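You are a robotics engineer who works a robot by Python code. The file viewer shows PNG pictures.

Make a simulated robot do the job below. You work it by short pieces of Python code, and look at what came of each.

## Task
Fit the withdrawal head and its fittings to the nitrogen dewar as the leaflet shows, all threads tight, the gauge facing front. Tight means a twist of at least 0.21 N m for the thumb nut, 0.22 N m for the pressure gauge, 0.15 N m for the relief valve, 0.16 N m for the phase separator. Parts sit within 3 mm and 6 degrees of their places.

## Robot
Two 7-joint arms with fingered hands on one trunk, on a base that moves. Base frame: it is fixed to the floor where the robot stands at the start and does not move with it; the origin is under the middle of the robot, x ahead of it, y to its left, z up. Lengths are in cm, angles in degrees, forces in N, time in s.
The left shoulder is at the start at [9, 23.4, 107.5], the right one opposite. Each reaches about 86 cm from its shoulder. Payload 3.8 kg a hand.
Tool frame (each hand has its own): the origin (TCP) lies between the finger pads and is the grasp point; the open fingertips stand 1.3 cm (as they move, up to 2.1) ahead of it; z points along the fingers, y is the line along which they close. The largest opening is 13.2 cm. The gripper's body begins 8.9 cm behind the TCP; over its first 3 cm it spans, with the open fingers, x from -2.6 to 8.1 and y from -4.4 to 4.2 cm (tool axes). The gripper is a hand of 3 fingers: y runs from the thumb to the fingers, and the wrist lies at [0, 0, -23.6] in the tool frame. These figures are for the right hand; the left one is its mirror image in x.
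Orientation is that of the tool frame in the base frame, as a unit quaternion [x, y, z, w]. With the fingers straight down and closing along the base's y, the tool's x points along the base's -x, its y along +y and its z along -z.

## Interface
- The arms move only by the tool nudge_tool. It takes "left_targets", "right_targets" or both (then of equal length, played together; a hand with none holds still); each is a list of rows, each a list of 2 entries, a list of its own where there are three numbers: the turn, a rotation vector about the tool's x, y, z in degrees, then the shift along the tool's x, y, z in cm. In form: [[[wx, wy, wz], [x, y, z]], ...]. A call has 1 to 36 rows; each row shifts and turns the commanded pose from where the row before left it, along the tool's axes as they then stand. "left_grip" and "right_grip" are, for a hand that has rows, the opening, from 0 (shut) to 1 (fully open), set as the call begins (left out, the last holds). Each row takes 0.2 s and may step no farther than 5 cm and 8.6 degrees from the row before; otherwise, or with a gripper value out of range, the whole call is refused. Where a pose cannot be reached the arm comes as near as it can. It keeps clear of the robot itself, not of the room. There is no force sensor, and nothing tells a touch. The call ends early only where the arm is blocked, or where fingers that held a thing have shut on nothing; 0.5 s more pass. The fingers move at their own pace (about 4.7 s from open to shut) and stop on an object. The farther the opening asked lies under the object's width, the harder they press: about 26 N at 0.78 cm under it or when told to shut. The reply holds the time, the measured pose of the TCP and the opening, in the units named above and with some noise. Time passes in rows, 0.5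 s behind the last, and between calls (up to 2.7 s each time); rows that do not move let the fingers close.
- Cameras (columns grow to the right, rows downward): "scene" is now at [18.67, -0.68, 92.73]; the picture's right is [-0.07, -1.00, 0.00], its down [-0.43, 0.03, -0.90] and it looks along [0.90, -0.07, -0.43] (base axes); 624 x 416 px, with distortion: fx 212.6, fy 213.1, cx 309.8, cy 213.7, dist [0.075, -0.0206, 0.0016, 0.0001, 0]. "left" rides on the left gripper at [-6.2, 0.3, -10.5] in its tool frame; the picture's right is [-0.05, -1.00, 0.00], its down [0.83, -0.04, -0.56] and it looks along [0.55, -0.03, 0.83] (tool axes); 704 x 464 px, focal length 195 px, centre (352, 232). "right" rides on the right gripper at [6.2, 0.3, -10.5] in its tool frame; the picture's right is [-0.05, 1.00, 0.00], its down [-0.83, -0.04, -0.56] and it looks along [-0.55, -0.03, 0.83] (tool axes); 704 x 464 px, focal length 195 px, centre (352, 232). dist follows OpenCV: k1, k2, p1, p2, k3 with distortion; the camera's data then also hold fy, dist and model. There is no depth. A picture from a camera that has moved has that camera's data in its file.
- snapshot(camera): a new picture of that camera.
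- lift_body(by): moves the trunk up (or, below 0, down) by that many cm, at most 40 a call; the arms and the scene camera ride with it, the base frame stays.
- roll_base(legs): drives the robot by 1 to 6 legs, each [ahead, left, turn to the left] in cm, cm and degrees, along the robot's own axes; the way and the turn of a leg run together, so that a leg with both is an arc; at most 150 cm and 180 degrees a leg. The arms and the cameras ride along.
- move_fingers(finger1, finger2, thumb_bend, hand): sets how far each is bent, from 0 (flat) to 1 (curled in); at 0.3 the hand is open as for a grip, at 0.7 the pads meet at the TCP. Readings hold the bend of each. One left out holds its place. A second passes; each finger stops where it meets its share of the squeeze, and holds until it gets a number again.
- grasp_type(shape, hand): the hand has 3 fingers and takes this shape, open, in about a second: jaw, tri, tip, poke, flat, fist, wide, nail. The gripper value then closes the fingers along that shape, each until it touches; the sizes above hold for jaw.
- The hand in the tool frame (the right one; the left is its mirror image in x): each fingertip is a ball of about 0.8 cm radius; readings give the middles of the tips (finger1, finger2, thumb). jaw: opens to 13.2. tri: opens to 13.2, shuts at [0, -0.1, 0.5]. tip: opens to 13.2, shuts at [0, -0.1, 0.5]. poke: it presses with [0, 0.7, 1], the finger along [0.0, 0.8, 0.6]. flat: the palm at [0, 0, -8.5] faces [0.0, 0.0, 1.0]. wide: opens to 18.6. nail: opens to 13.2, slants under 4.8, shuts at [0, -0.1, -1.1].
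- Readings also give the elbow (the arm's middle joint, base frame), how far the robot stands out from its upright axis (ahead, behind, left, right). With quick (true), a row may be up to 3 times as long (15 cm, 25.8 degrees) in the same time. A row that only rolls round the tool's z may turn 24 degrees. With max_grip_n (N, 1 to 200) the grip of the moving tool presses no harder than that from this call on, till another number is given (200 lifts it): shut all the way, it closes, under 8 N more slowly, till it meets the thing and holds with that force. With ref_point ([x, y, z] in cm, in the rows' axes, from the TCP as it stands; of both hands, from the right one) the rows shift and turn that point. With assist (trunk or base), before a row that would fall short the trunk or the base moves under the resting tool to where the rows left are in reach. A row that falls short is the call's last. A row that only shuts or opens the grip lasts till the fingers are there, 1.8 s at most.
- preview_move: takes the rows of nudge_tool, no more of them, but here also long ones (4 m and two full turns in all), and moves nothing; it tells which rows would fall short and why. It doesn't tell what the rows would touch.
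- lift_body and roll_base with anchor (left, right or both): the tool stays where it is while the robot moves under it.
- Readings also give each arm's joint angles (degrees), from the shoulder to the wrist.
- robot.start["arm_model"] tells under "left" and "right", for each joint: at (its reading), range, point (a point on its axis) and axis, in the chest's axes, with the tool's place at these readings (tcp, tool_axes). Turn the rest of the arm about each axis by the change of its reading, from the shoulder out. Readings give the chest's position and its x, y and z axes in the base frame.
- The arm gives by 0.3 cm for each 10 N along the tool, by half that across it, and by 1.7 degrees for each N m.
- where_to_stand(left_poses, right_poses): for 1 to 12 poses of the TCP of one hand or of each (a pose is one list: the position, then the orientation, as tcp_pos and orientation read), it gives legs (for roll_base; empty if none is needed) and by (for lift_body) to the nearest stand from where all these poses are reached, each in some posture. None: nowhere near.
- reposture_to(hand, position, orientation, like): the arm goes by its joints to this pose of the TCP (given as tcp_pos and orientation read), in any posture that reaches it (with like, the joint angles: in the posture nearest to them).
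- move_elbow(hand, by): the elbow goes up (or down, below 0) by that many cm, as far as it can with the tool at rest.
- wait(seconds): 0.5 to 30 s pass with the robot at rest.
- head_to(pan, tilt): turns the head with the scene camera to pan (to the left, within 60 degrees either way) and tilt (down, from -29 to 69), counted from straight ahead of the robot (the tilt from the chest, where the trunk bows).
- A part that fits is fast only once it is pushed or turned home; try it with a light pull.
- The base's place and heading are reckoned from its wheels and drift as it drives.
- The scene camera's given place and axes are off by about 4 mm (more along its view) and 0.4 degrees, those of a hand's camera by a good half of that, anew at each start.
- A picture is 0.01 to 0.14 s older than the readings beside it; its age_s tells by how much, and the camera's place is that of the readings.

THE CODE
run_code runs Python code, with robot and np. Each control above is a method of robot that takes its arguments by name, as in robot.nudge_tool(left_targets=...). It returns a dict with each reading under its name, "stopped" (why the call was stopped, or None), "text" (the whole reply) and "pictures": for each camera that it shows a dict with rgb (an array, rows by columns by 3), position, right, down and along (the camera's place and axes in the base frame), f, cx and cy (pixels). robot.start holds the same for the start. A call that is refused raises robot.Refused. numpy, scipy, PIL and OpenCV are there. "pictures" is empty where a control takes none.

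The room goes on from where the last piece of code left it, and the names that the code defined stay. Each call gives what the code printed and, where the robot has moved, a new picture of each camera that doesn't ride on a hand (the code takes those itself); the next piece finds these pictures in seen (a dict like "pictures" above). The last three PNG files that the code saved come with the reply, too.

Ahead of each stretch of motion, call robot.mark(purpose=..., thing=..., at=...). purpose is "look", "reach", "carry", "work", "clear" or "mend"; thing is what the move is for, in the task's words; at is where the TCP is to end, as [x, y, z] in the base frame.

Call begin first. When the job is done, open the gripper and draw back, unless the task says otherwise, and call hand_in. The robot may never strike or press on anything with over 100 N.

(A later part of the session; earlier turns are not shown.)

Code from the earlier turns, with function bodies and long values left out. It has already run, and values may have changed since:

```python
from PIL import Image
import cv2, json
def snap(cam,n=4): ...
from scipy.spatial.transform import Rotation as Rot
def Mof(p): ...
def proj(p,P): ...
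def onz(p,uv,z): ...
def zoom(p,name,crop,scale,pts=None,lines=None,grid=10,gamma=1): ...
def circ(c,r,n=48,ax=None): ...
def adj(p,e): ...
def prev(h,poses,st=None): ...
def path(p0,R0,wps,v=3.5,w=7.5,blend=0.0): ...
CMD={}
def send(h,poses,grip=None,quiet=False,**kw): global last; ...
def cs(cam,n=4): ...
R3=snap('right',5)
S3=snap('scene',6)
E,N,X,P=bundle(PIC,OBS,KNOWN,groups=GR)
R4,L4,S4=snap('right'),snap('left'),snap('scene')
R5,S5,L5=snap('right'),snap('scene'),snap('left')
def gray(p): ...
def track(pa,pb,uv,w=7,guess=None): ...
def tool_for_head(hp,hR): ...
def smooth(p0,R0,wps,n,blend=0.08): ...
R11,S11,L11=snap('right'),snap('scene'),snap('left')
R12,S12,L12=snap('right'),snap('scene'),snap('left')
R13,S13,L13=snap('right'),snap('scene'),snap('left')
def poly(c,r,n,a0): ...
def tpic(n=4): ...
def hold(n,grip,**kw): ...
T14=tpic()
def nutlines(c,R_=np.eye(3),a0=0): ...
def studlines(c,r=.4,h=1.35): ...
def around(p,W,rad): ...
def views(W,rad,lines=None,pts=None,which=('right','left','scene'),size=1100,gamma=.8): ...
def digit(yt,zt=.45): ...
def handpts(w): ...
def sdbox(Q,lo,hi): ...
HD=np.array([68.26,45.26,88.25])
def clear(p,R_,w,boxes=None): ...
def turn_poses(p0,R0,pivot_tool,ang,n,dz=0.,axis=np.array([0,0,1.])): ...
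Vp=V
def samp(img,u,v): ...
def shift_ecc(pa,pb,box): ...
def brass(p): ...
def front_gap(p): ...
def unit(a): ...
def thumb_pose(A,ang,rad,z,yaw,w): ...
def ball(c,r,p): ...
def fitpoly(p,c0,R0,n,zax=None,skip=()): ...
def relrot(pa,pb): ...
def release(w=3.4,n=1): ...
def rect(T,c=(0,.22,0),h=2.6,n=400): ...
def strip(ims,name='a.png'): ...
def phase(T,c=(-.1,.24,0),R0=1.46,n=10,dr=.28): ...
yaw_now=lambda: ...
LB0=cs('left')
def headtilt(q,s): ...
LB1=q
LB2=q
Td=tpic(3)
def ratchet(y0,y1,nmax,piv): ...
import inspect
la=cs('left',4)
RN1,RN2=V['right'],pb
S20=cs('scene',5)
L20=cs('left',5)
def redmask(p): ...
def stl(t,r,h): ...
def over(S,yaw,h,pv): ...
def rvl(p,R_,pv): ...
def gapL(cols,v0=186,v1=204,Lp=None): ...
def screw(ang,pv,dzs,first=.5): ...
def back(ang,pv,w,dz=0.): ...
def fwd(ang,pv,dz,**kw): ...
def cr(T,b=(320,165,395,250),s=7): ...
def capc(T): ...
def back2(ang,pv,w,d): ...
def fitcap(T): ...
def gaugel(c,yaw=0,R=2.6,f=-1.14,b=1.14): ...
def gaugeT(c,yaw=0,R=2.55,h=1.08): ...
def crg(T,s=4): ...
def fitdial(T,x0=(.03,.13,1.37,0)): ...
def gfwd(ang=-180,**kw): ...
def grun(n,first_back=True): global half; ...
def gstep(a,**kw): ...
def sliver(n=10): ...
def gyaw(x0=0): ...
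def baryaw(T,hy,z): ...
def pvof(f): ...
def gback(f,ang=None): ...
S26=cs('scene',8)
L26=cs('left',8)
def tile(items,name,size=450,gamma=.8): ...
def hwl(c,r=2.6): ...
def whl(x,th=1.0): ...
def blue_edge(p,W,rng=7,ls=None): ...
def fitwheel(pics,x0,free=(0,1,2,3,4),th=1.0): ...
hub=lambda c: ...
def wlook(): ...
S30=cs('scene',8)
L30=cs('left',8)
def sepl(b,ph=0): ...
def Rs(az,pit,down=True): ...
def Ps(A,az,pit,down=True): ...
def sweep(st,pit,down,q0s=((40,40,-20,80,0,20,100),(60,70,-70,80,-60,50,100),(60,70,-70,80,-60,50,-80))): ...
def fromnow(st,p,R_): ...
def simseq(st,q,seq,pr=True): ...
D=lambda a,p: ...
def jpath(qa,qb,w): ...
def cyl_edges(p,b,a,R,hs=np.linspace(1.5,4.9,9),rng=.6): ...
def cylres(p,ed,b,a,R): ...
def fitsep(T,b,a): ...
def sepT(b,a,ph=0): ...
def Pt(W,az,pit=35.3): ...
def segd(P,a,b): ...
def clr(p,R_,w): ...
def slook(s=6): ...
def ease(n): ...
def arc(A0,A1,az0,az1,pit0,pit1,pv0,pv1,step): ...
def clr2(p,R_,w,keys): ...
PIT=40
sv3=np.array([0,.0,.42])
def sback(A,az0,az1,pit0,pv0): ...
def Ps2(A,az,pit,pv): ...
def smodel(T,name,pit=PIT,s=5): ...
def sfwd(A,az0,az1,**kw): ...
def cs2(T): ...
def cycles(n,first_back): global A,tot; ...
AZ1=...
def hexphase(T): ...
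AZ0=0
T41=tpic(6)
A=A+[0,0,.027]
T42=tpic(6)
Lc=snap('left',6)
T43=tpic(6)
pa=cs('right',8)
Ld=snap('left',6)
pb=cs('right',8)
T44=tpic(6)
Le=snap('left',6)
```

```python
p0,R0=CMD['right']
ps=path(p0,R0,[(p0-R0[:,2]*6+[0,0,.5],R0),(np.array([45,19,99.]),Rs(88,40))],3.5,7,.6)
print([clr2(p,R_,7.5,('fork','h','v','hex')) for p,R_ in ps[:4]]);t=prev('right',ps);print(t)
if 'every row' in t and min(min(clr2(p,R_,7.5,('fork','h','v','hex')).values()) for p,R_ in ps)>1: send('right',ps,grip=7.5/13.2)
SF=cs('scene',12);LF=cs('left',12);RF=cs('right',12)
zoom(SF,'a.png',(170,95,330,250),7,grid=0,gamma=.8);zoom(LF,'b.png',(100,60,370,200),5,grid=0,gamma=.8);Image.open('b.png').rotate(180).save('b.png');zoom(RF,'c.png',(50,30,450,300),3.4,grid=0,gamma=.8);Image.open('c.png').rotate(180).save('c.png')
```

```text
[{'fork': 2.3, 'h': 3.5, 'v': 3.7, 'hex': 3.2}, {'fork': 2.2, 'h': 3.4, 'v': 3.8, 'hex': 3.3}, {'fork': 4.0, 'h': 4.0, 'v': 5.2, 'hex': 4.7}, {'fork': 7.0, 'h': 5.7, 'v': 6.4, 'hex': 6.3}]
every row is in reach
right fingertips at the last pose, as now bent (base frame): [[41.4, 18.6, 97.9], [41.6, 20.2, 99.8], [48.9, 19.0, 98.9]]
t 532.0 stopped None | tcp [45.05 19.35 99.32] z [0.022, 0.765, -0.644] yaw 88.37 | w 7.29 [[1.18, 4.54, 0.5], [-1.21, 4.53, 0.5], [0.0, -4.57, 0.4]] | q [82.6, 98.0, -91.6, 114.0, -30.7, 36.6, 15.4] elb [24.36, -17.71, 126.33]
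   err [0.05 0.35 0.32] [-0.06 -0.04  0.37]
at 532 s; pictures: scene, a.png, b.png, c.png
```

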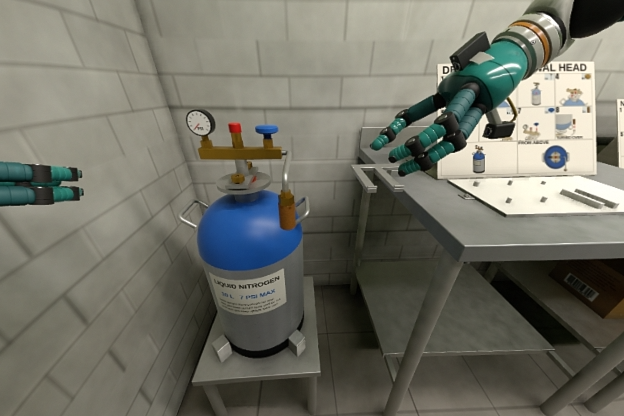

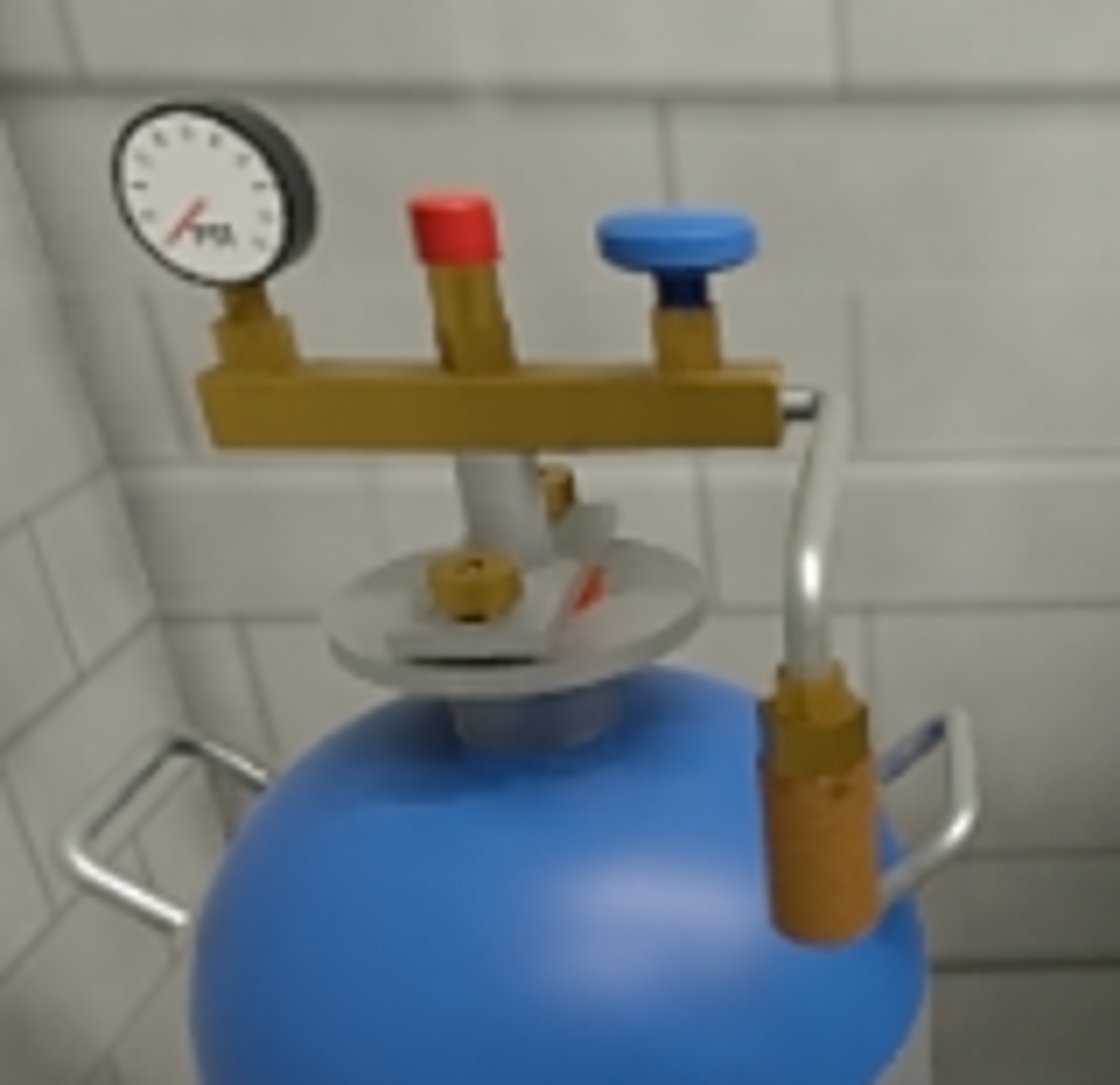

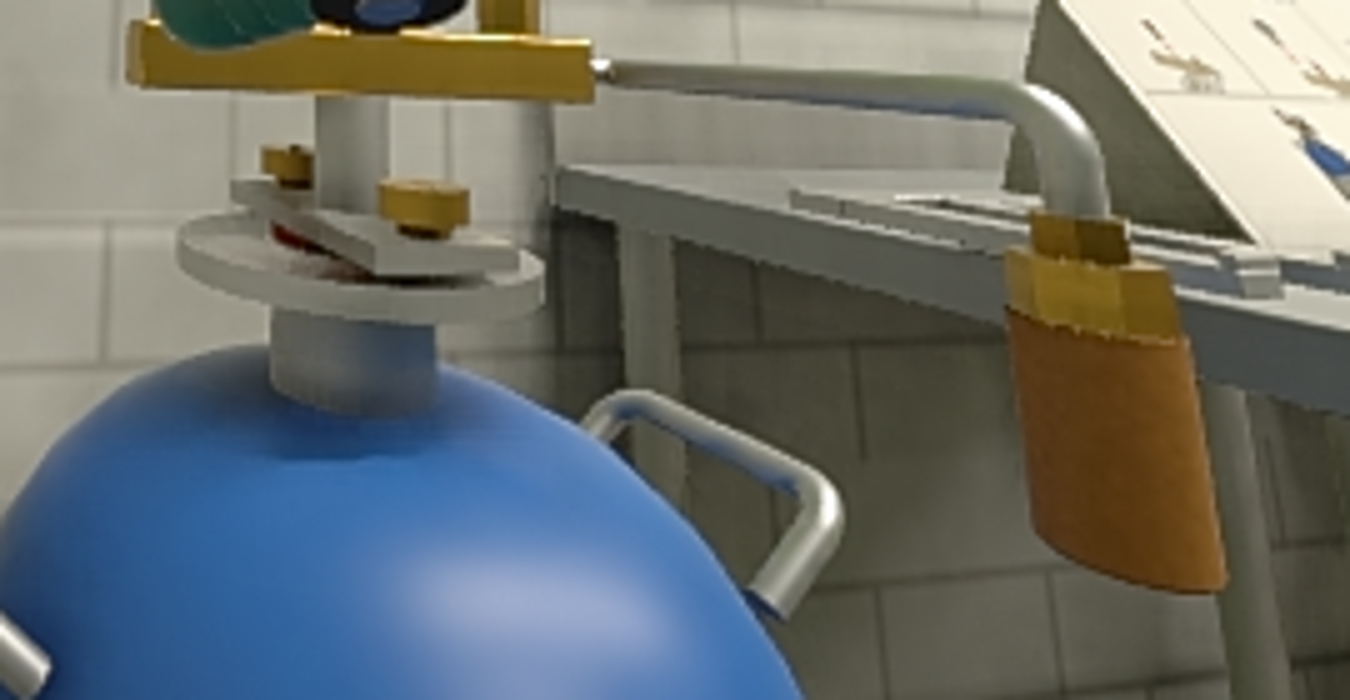

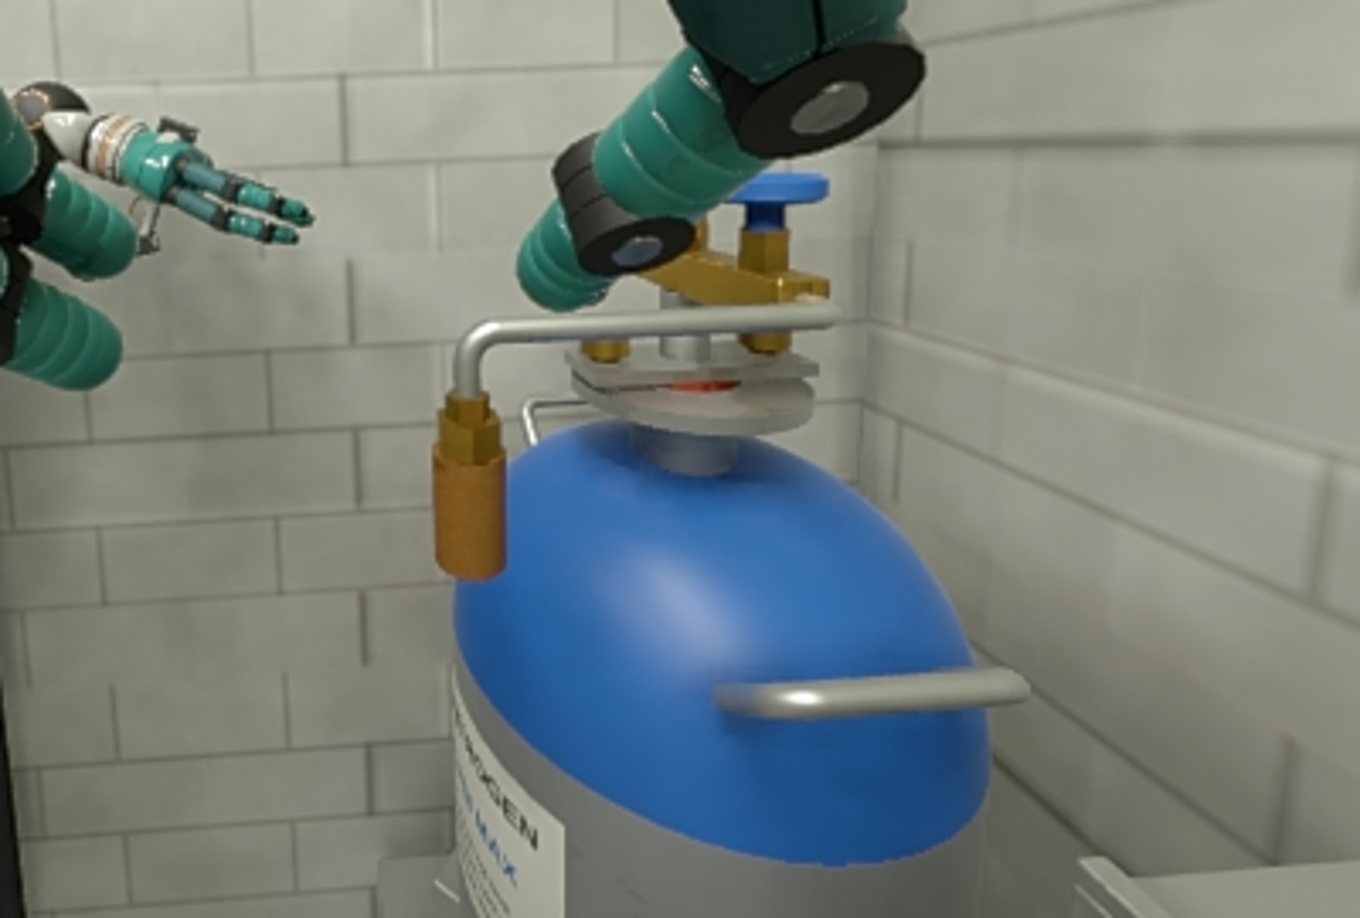

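```python
print('T14',phase(T14,(0,.25,0)),'Td',phase(Td))
for nm in ('RN1','RN2','R31','R30','R13'):
    p=globals()[nm];p=adj(p,E['right']) if nm=='R13' else p
    for c in ((63.33,45.45,89.8),(73.3,45.1,89.8)) if nm!='R13' else ((51.96,-37.32,87.3),):
        try: print(nm,c,phase(p,c))
        except Exception as ex_: print(nm,c,ex_)
tile([(RN2,np.array([73.3,45.1,89.8]),2.2,None),(RN2,np.array([63.33,45.45,89.8]),2.2,None),(RN1,np.array([73.3,45.1,89.8]),2.2,None)],'a.png')
ims=[cr(p,(0,10,260,235),3) for p in (L13,LB0,L20,L26)];Image.fromarray(np.vstack([np.hstack(ims[:2]),np.hstack(ims[2:])])).save('b.png')
for q_,s_ in ((LB0,S13),(L20,S20),(L26,S26),(L30,S30)): headtilt(q_,s_)
```

```text
T14 (np.float64(-1.6), array([-0.14,  0.29]), np.float64(1.43), np.float64(0.028)) Td (np.float64(-17.6), array([0.01, 0.21]), np.float64(1.45), np.float64(0.025))
RN1 (63.33, 45.45, 89.8) (np.float64(-4.6), array([63.32, 45.47]), np.float64(1.46), np.float64(0.026))
RN1 (73.3, 45.1, 89.8) (np.float64(6.4), array([73.22, 45.29]), np.float64(1.46), np.float64(0.028))
RN2 (63.33, 45.45, 89.8) (np.float64(-8.1), array([63.42, 45.52]), np.float64(1.46), np.float64(0.021))
RN2 (73.3, 45.1, 89.8) (np.float64(4.5), array([73.44, 45.2 ]), np.float64(1.51), np.float64(0.013))
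R31 (63.33, 45.45, 89.8) (np.float64(-5.0), array([63.2 , 45.65]), np.float64(1.43), np.float64(0.01))
R31 (73.3, 45.1, 89.8) (np.float64(8.9), array([73.4 , 45.13]), np.float64(1.53), np.float64(0.009))
R30 (63.33, 45.45, 89.8) (np.float64(-3.0), array([63.31, 45.44]), np.float64(1.49), np.float64(0.009))
R30 (73.3, 45.1, 89.8) (np.float64(-14.3), array([73.31, 45.1 ]), np.float64(1.54), np.float64(0.036))
R13 (51.96, -37.32, 87.3) (np.float64(-0.2), array([ 51.92, -37.26]), np.float64(1.44), np.float64(0.022))
plateF [ 0.42 -1.82] plateB [-0.24  1.24] handle [ 0.24 -0.11] spout [0. 0.]
plateF [2.73 1.04] plateB [-0.83  0.24] handle [-0.05  0.6 ] spout [-3.21  2.08]
plateF [2.41 2.  ] plateB [-0.34  1.14] handle [0.14 1.55] spout [-2.91  1.89]
plateF [2.1 1. ] plateB [0.01 1.06] handle [0.07 1.05] spout [-2.78  1.69]
at 532 s; pictures: a.png, b.png
```

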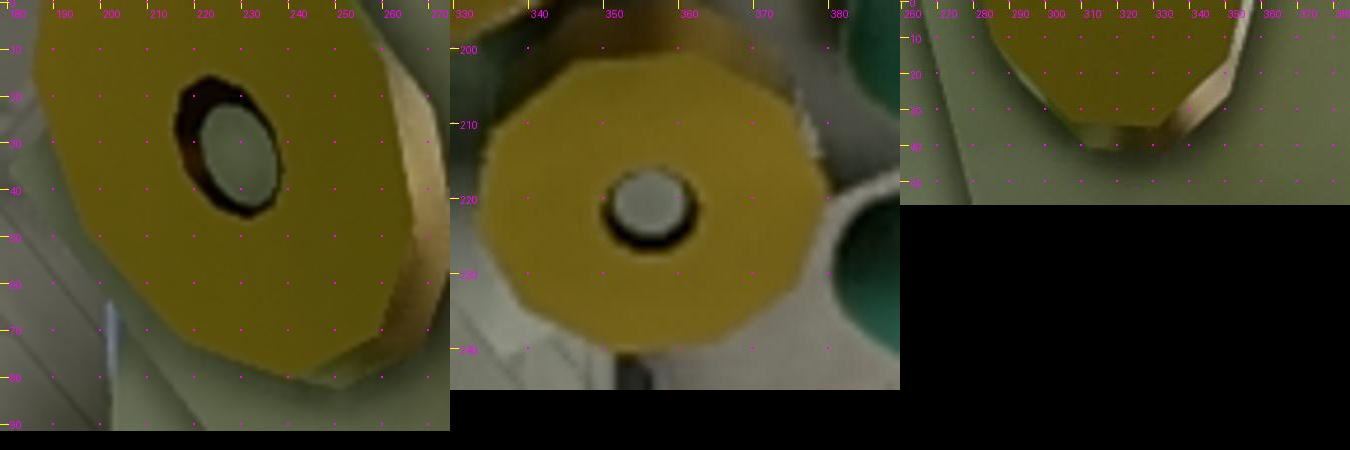

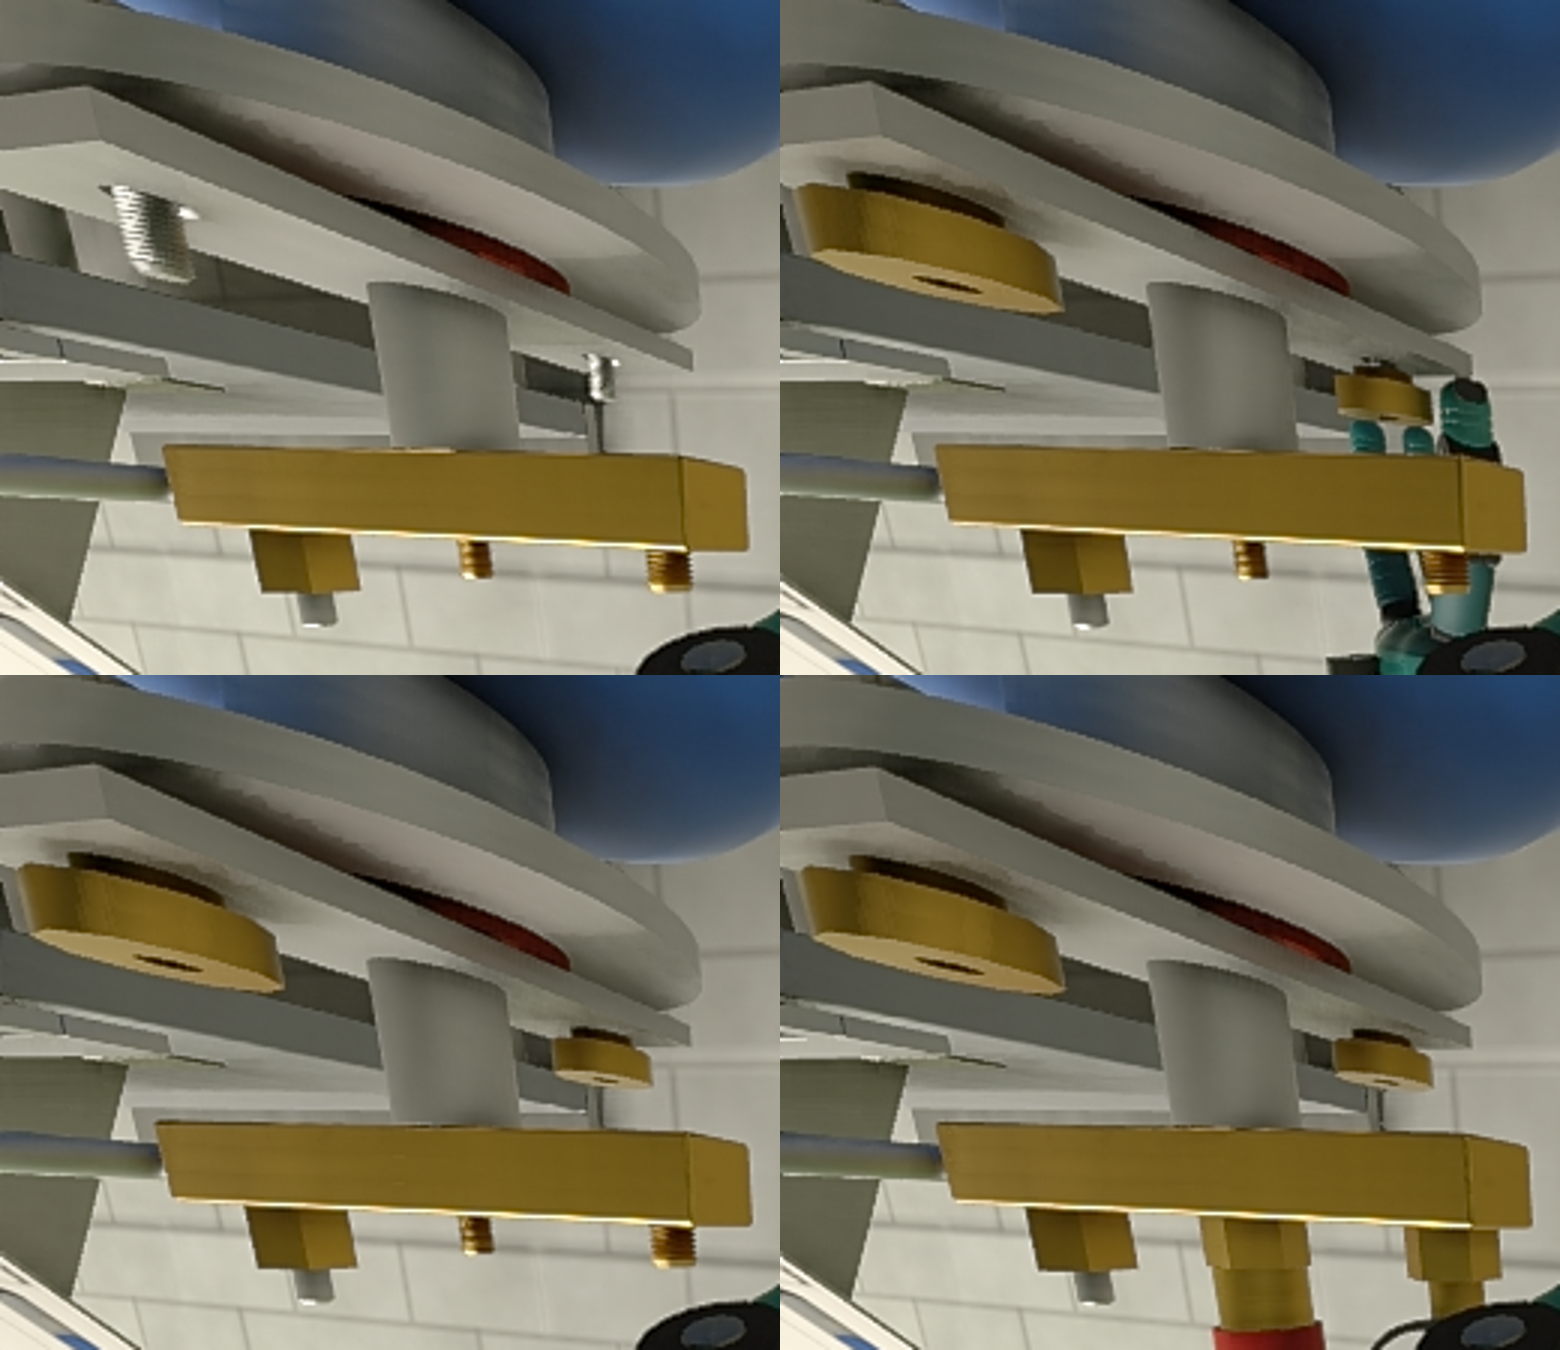

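```python
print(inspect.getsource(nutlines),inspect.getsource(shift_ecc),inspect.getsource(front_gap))
print('front at start',phase(Vp['right'],(63.3,45.4,90.3)))
L0n=Vp['left'];pics=dict(L13=L13,start=L0n,LB0=LB0,LB1=LB1,LB2=LB2,la=la,L20=L20,L26=L26,L30=L30)
for k,p in pics.items():
    out=[]
    for nm,bx,ref_ in (('flangeF',(20,18,110,45),L20),('flangeB',(205,70,240,122),L20),('neck',(150,35,190,70),L20),('plateF',(20,36,60,62),L20),('plateB',(215,122,236,136),L20),('nutF',(55,104,100,120),L20),('nutFl',(2,84,30,104),L20),('nutB',(183,136,220,152),L20)):
        try: out.append('%s %s'%(nm,np.round(shift_ecc(ref_,p,bx),2)))
        except Exception as ex_: out.append(nm+' -')
    print(k,' | '.join(out))
print([proj(L20,np.array(c))[0]-proj(L20,np.array(c)-[0,0,1])[0] for c in ((63.3,45.4,89.8),(73.3,45.1,89.8))])
ims=[cr(p,(0,30,110,130),6) for p in (L0n,LB0,L20)]+[cr(p,(170,105,236,165),10) for p in (LB0,LB2,L20)];Image.fromarray(np.vstack([np.hstack(ims[:3]),np.hstack(ims[3:])])).save('b.png')
tile([(Vp['right'],np.array([63.3,45.4,90.3]),2.2,[poly([63.3,45.4,90.3],1.5,10,-5)])],'a.png',700)
```

```text
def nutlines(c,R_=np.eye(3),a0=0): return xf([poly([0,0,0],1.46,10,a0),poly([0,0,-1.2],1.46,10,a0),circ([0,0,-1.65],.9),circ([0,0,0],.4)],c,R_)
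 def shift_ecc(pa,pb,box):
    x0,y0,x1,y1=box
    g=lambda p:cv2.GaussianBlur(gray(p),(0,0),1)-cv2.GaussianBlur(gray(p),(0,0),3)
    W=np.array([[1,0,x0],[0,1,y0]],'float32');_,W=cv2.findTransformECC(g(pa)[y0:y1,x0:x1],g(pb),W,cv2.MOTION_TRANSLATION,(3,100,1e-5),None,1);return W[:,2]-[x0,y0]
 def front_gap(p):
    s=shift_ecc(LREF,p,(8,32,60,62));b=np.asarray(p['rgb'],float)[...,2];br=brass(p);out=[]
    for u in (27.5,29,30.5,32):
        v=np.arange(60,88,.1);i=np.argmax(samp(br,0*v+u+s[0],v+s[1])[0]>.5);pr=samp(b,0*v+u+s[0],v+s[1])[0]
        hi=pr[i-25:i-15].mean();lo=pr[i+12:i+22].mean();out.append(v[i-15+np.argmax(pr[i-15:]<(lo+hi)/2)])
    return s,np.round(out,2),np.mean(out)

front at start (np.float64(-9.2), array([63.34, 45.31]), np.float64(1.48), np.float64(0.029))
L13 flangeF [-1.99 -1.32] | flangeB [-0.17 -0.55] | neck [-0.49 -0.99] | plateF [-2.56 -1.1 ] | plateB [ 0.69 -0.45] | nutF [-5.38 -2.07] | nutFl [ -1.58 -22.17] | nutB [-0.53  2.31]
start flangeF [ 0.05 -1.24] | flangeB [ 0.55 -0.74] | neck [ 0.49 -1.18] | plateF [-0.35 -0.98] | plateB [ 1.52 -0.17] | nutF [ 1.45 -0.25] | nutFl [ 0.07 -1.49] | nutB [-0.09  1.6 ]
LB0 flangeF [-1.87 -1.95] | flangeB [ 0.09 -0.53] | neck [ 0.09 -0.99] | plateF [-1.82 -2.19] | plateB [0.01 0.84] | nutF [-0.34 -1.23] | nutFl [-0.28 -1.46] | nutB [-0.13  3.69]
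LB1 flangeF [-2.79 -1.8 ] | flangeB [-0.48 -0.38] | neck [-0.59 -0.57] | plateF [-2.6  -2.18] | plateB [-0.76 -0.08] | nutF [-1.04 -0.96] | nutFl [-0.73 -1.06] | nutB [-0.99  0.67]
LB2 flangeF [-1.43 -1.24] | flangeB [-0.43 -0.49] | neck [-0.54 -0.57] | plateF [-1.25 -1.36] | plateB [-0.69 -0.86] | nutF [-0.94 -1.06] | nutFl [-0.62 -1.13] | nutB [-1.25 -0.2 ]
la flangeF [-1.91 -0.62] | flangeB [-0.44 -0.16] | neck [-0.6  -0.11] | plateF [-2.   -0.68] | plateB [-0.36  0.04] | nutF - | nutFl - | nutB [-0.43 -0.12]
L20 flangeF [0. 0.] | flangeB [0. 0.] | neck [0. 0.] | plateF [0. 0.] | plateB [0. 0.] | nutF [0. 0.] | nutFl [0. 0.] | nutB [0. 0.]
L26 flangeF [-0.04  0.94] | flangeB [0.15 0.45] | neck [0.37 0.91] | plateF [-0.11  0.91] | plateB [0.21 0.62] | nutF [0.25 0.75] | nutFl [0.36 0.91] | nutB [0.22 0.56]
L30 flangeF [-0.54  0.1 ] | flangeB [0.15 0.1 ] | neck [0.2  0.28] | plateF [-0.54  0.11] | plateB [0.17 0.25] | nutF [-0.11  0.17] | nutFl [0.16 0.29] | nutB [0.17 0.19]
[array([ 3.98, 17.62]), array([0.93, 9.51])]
at 532 s; pictures: b.png, a.png
```

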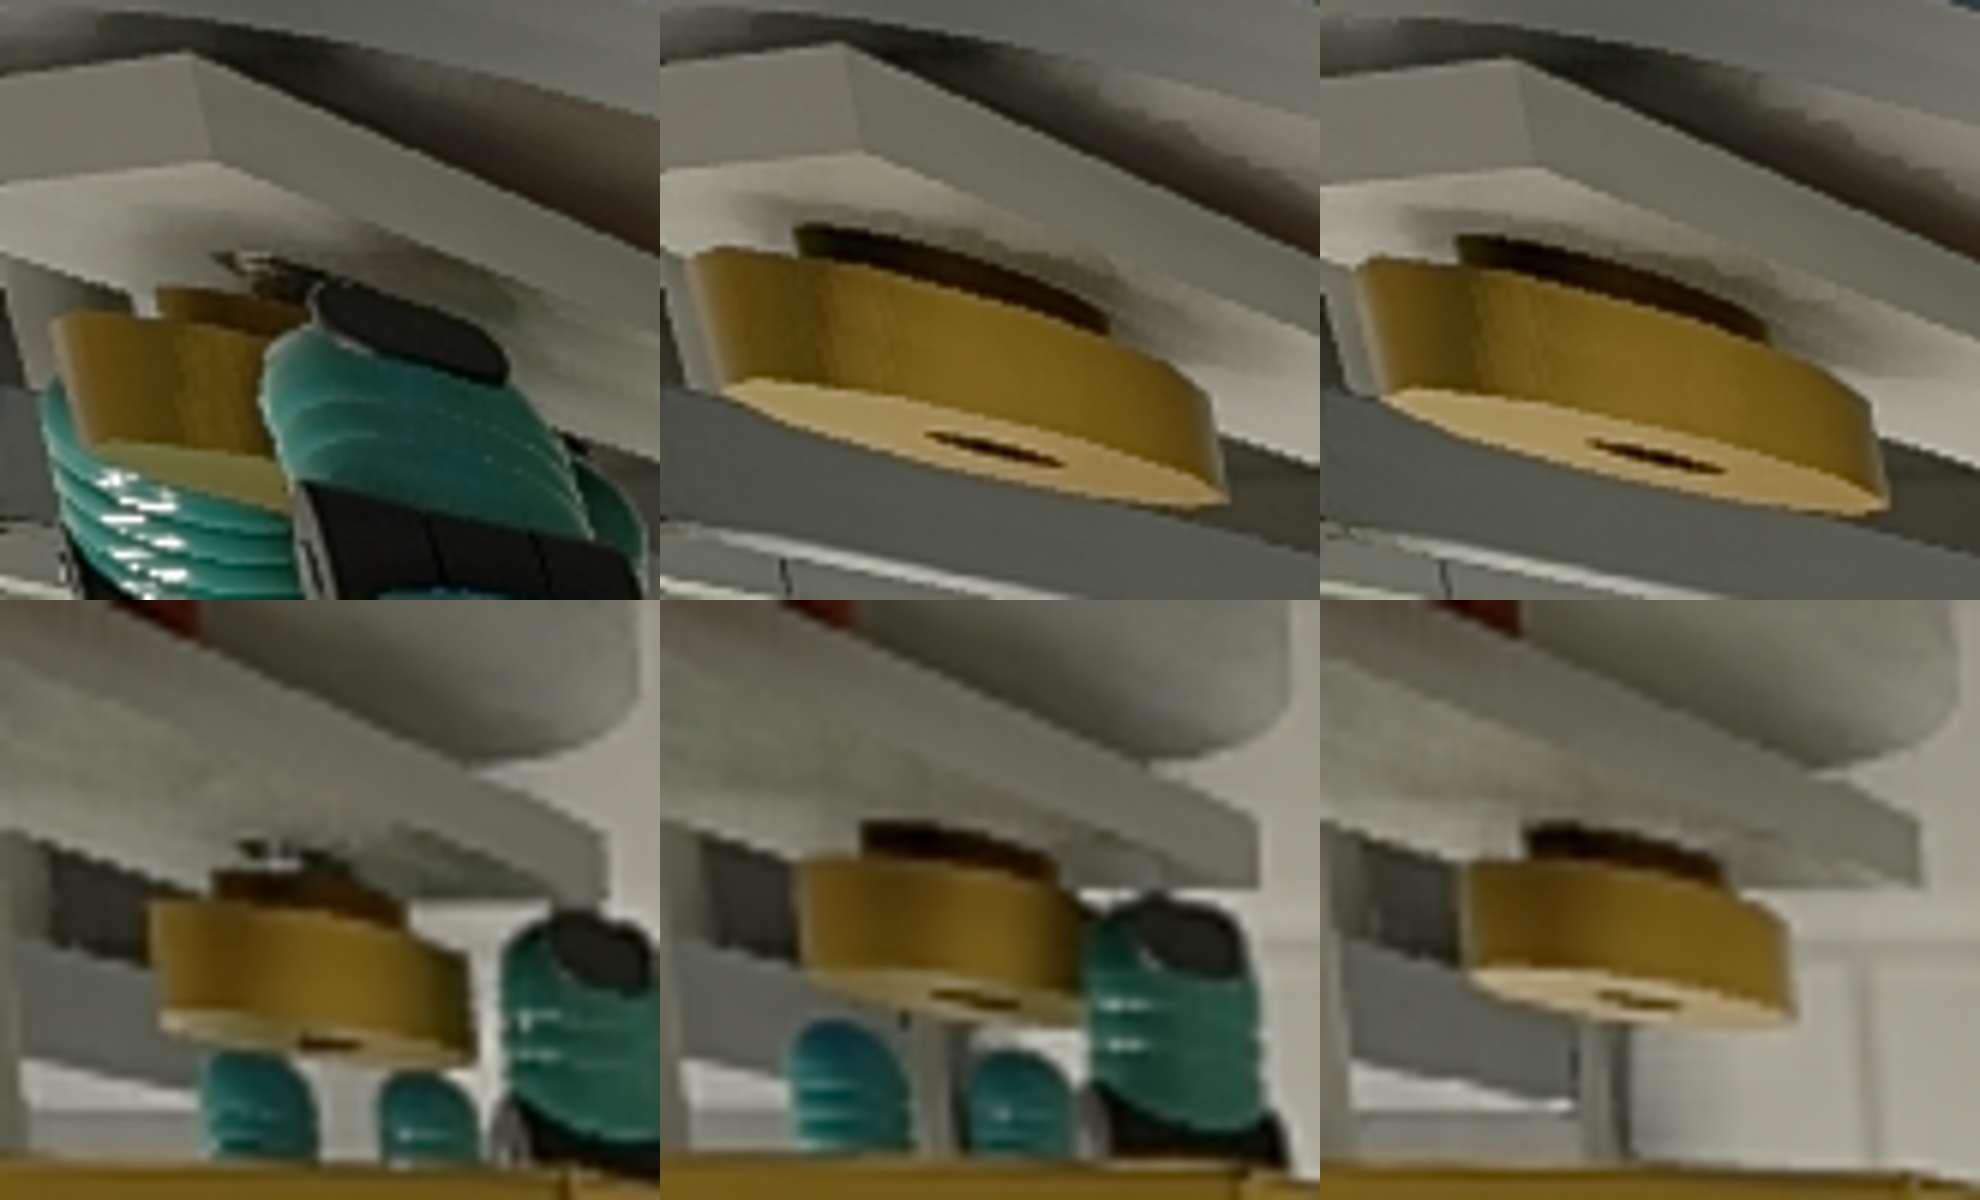

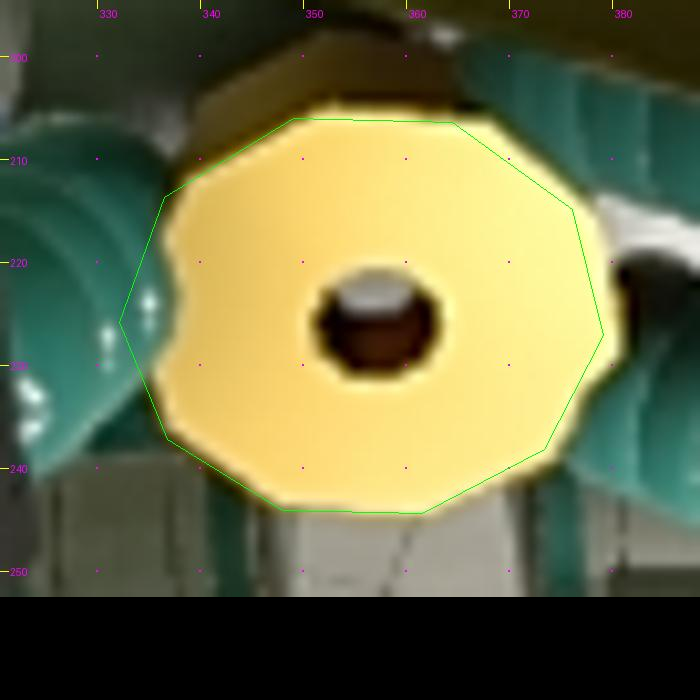

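```python
def depth(p,c,uh,us):
    W=onz(p,uh,c[2]);g=proj(p,W-[0,0,.1])[0]-proj(p,W)[0];d=np.array(us)-uh;return round(float(.1*(d@g)/(g@g)),3),g,d
print('front',depth(RN2,(63.3,45.4,89.8),np.array((356.3,221.3)),(356.0,220.4)),'rear',depth(RN2,(73.3,45.1,89.8),np.array((227.2,30.9)),(229.2,32.3)))
def rectW(p,c,h=.8,n=450):
    g=np.linspace(-h,h,n);Yy,Xx=np.meshgrid(-g,-g);uv=proj(p,np.c_[Xx.ravel()+c[0],Yy.ravel()+c[1],np.full(n*n,c[2])]).astype('float32')
    im=cv2.remap(np.asarray(p['rgb'],'float32'),uv[:,0].reshape(n,n),uv[:,1].reshape(n,n),cv2.INTER_CUBIC);im=(255*(np.clip(im,0,255)/255)**.7).astype('uint8');im[::6,n//2]=(0,255,0);im[n//2,::6]=(0,255,0);return im
ims=[]
for p,c in ((RN1,(63.32,45.47,89.8)),(RN2,(63.42,45.52,89.8)),(RN2,tuple(onz(RN2,(227.2,30.9),89.8))),(Td,(.01,.21,0)),(Vp['right'],(63.34,45.31,90.3))):
    ims.append(rectW(p,c));o=np.array(p['position'])-c;print((o[:2]/abs(o[2])).round(2))
ims.append(ims[0]*0);Image.fromarray(np.vstack([np.hstack(ims[:3]),np.hstack(ims[3:])])).save('a.png')
b=around(RF,HD,9);zoom(RF,'b.png',b,1300/max(b[2]-b[0],b[3]-b[1]),gamma=.8,lines=[circ([63.2,45.65,89.8],1.5),circ([73.2,45.3,89.8],1.5),circ([68.2,45.5,87.2],6.5)])
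```

```text
front (0.115, array([-0.04, -0.8 ]), array([-0.3, -0.9])) rear (0.157, array([1.34, 0.77]), array([2. , 1.4]))
[ 0.59 -0.07]
[ 0.52 -0.29]
[-0.42 -0.26]
[ 0.58 -0.  ]
[0.6 0.2]
at 532 s; pictures: a.png, b.png
```

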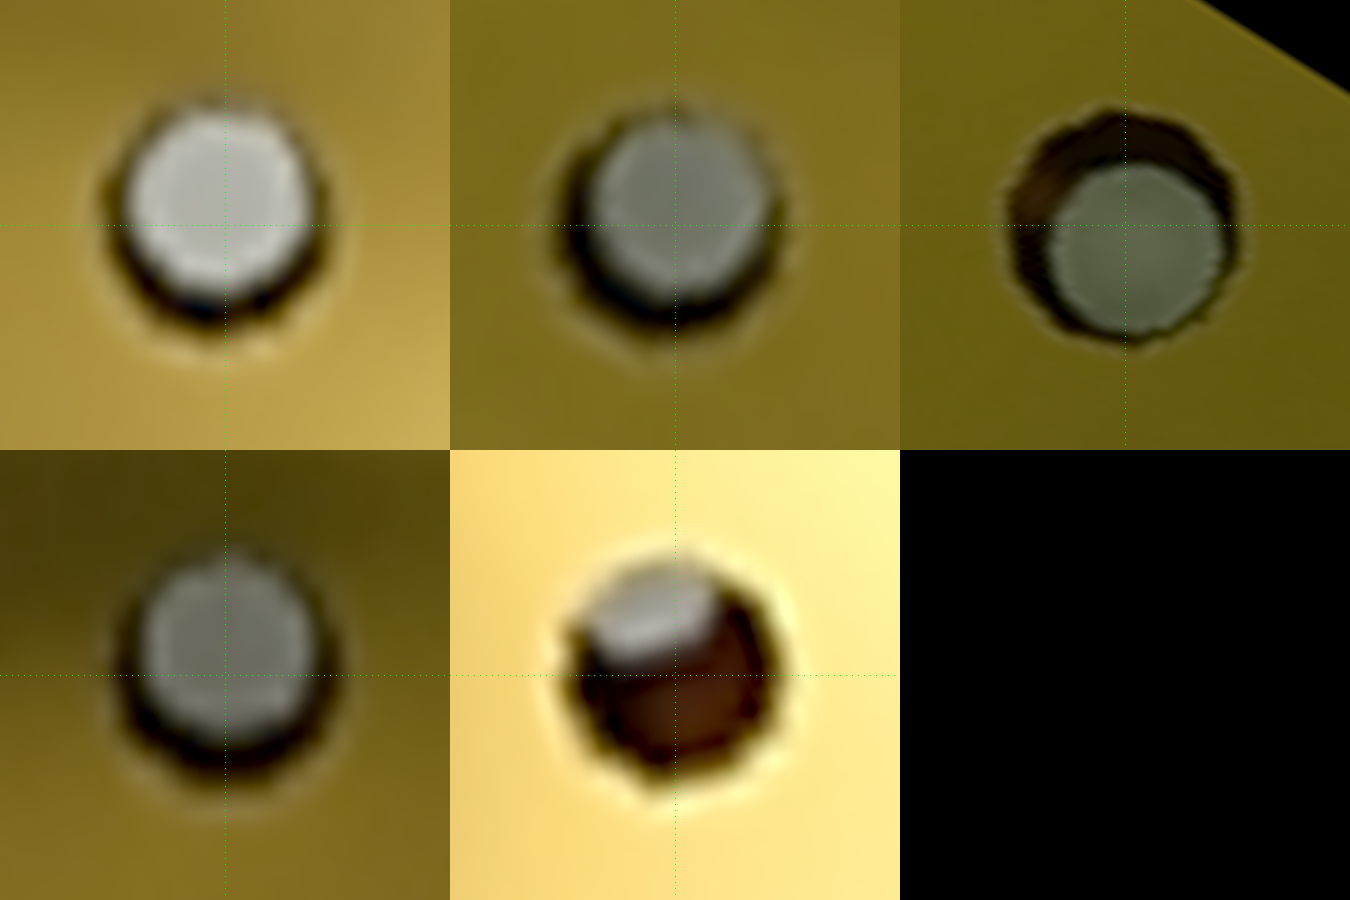

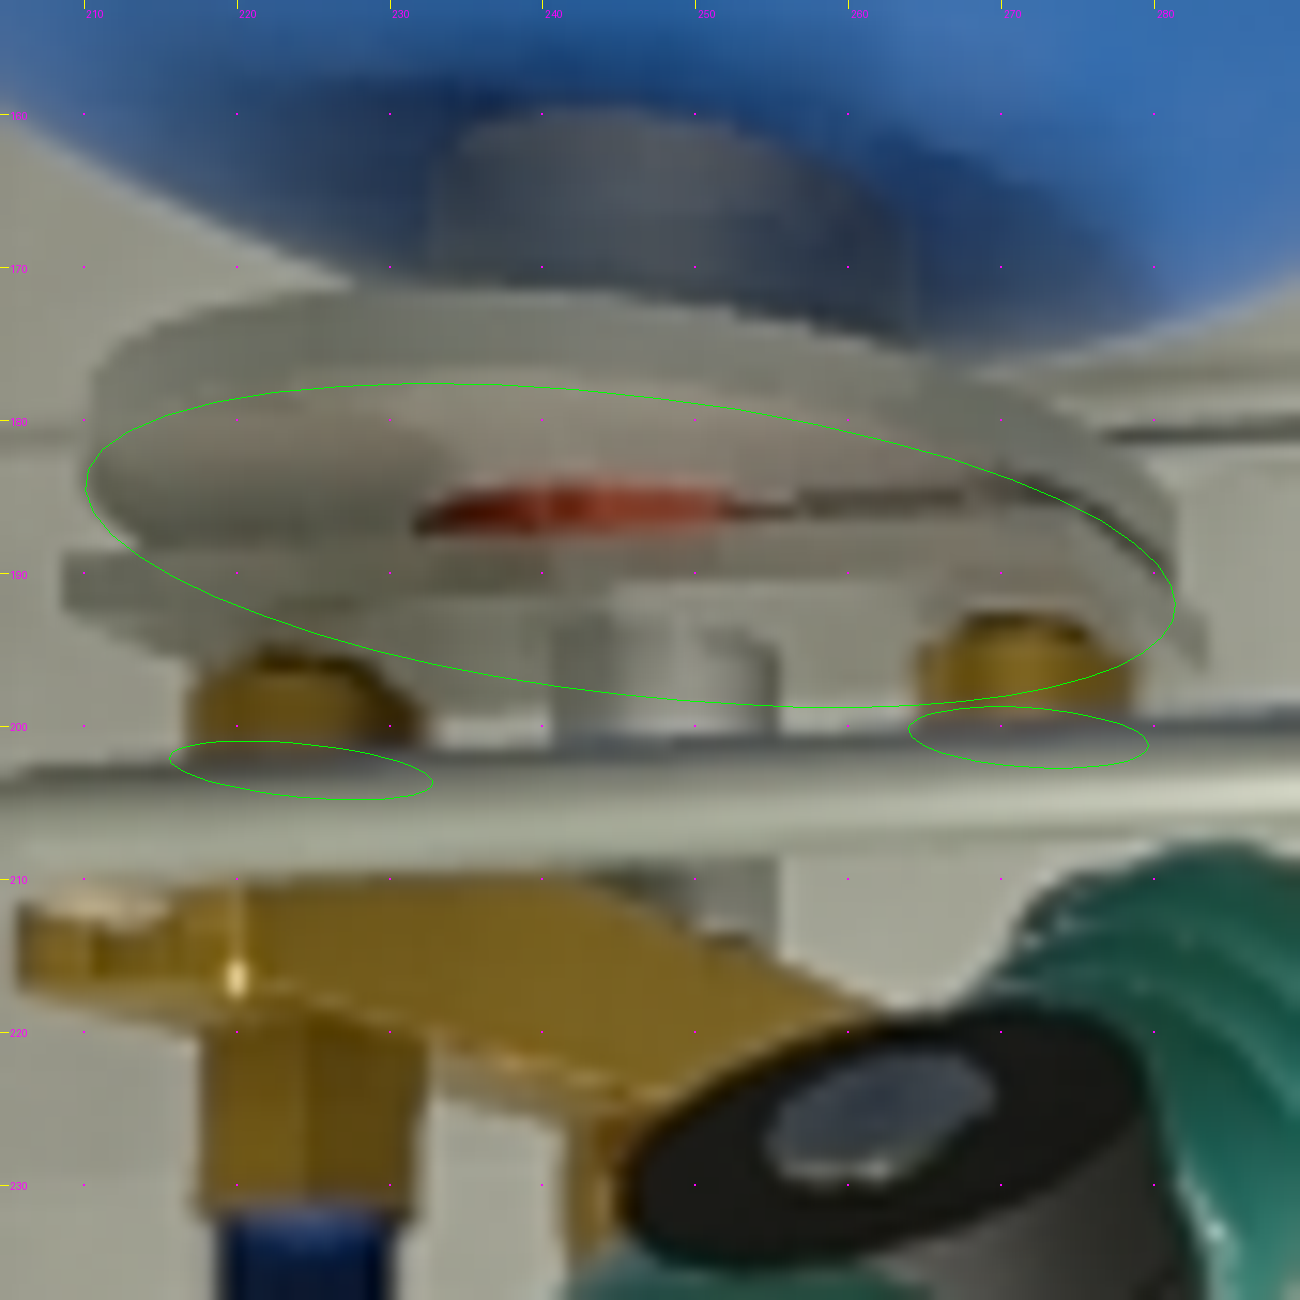

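```python
print({k:np.round(globals()[k]['position'],1) for k in ('L3','L4','L5','L10','L11','L12','L13','LREF')})
G0=np.array([68.26,45.26,87.4])
tile([(adj(p,E[c]),G0,3.6,None) for p,c in ((R3,'right'),(R4,'right'),(S3,'scene'),(S5,'scene'),(L11,'left'),(L12,'left'))],'a.png',460,.7)
zoom(L20,'b.png',(100,55,240,140),10,gamma=.6,grid=10);zoom(L13,'c.png',(100,55,240,140),10,gamma=.6,grid=10)
```

```text
{'L3': array([53.9, 66.9, 94.6]), 'L4': array([53.9, 66.9, 94.6]), 'L5': array([53.9, 66.9, 94.6]), 'L10': array([54. , 66.9, 94.6]), 'L11': array([54. , 66.9, 94.6]), 'L12': array([54. , 66.9, 94.7]), 'L13': array([54. , 66.9, 94.7]), 'LREF': array([54. , 67. , 94.5])}
at 532 s; pictures: a.png, b.png, c.png
```

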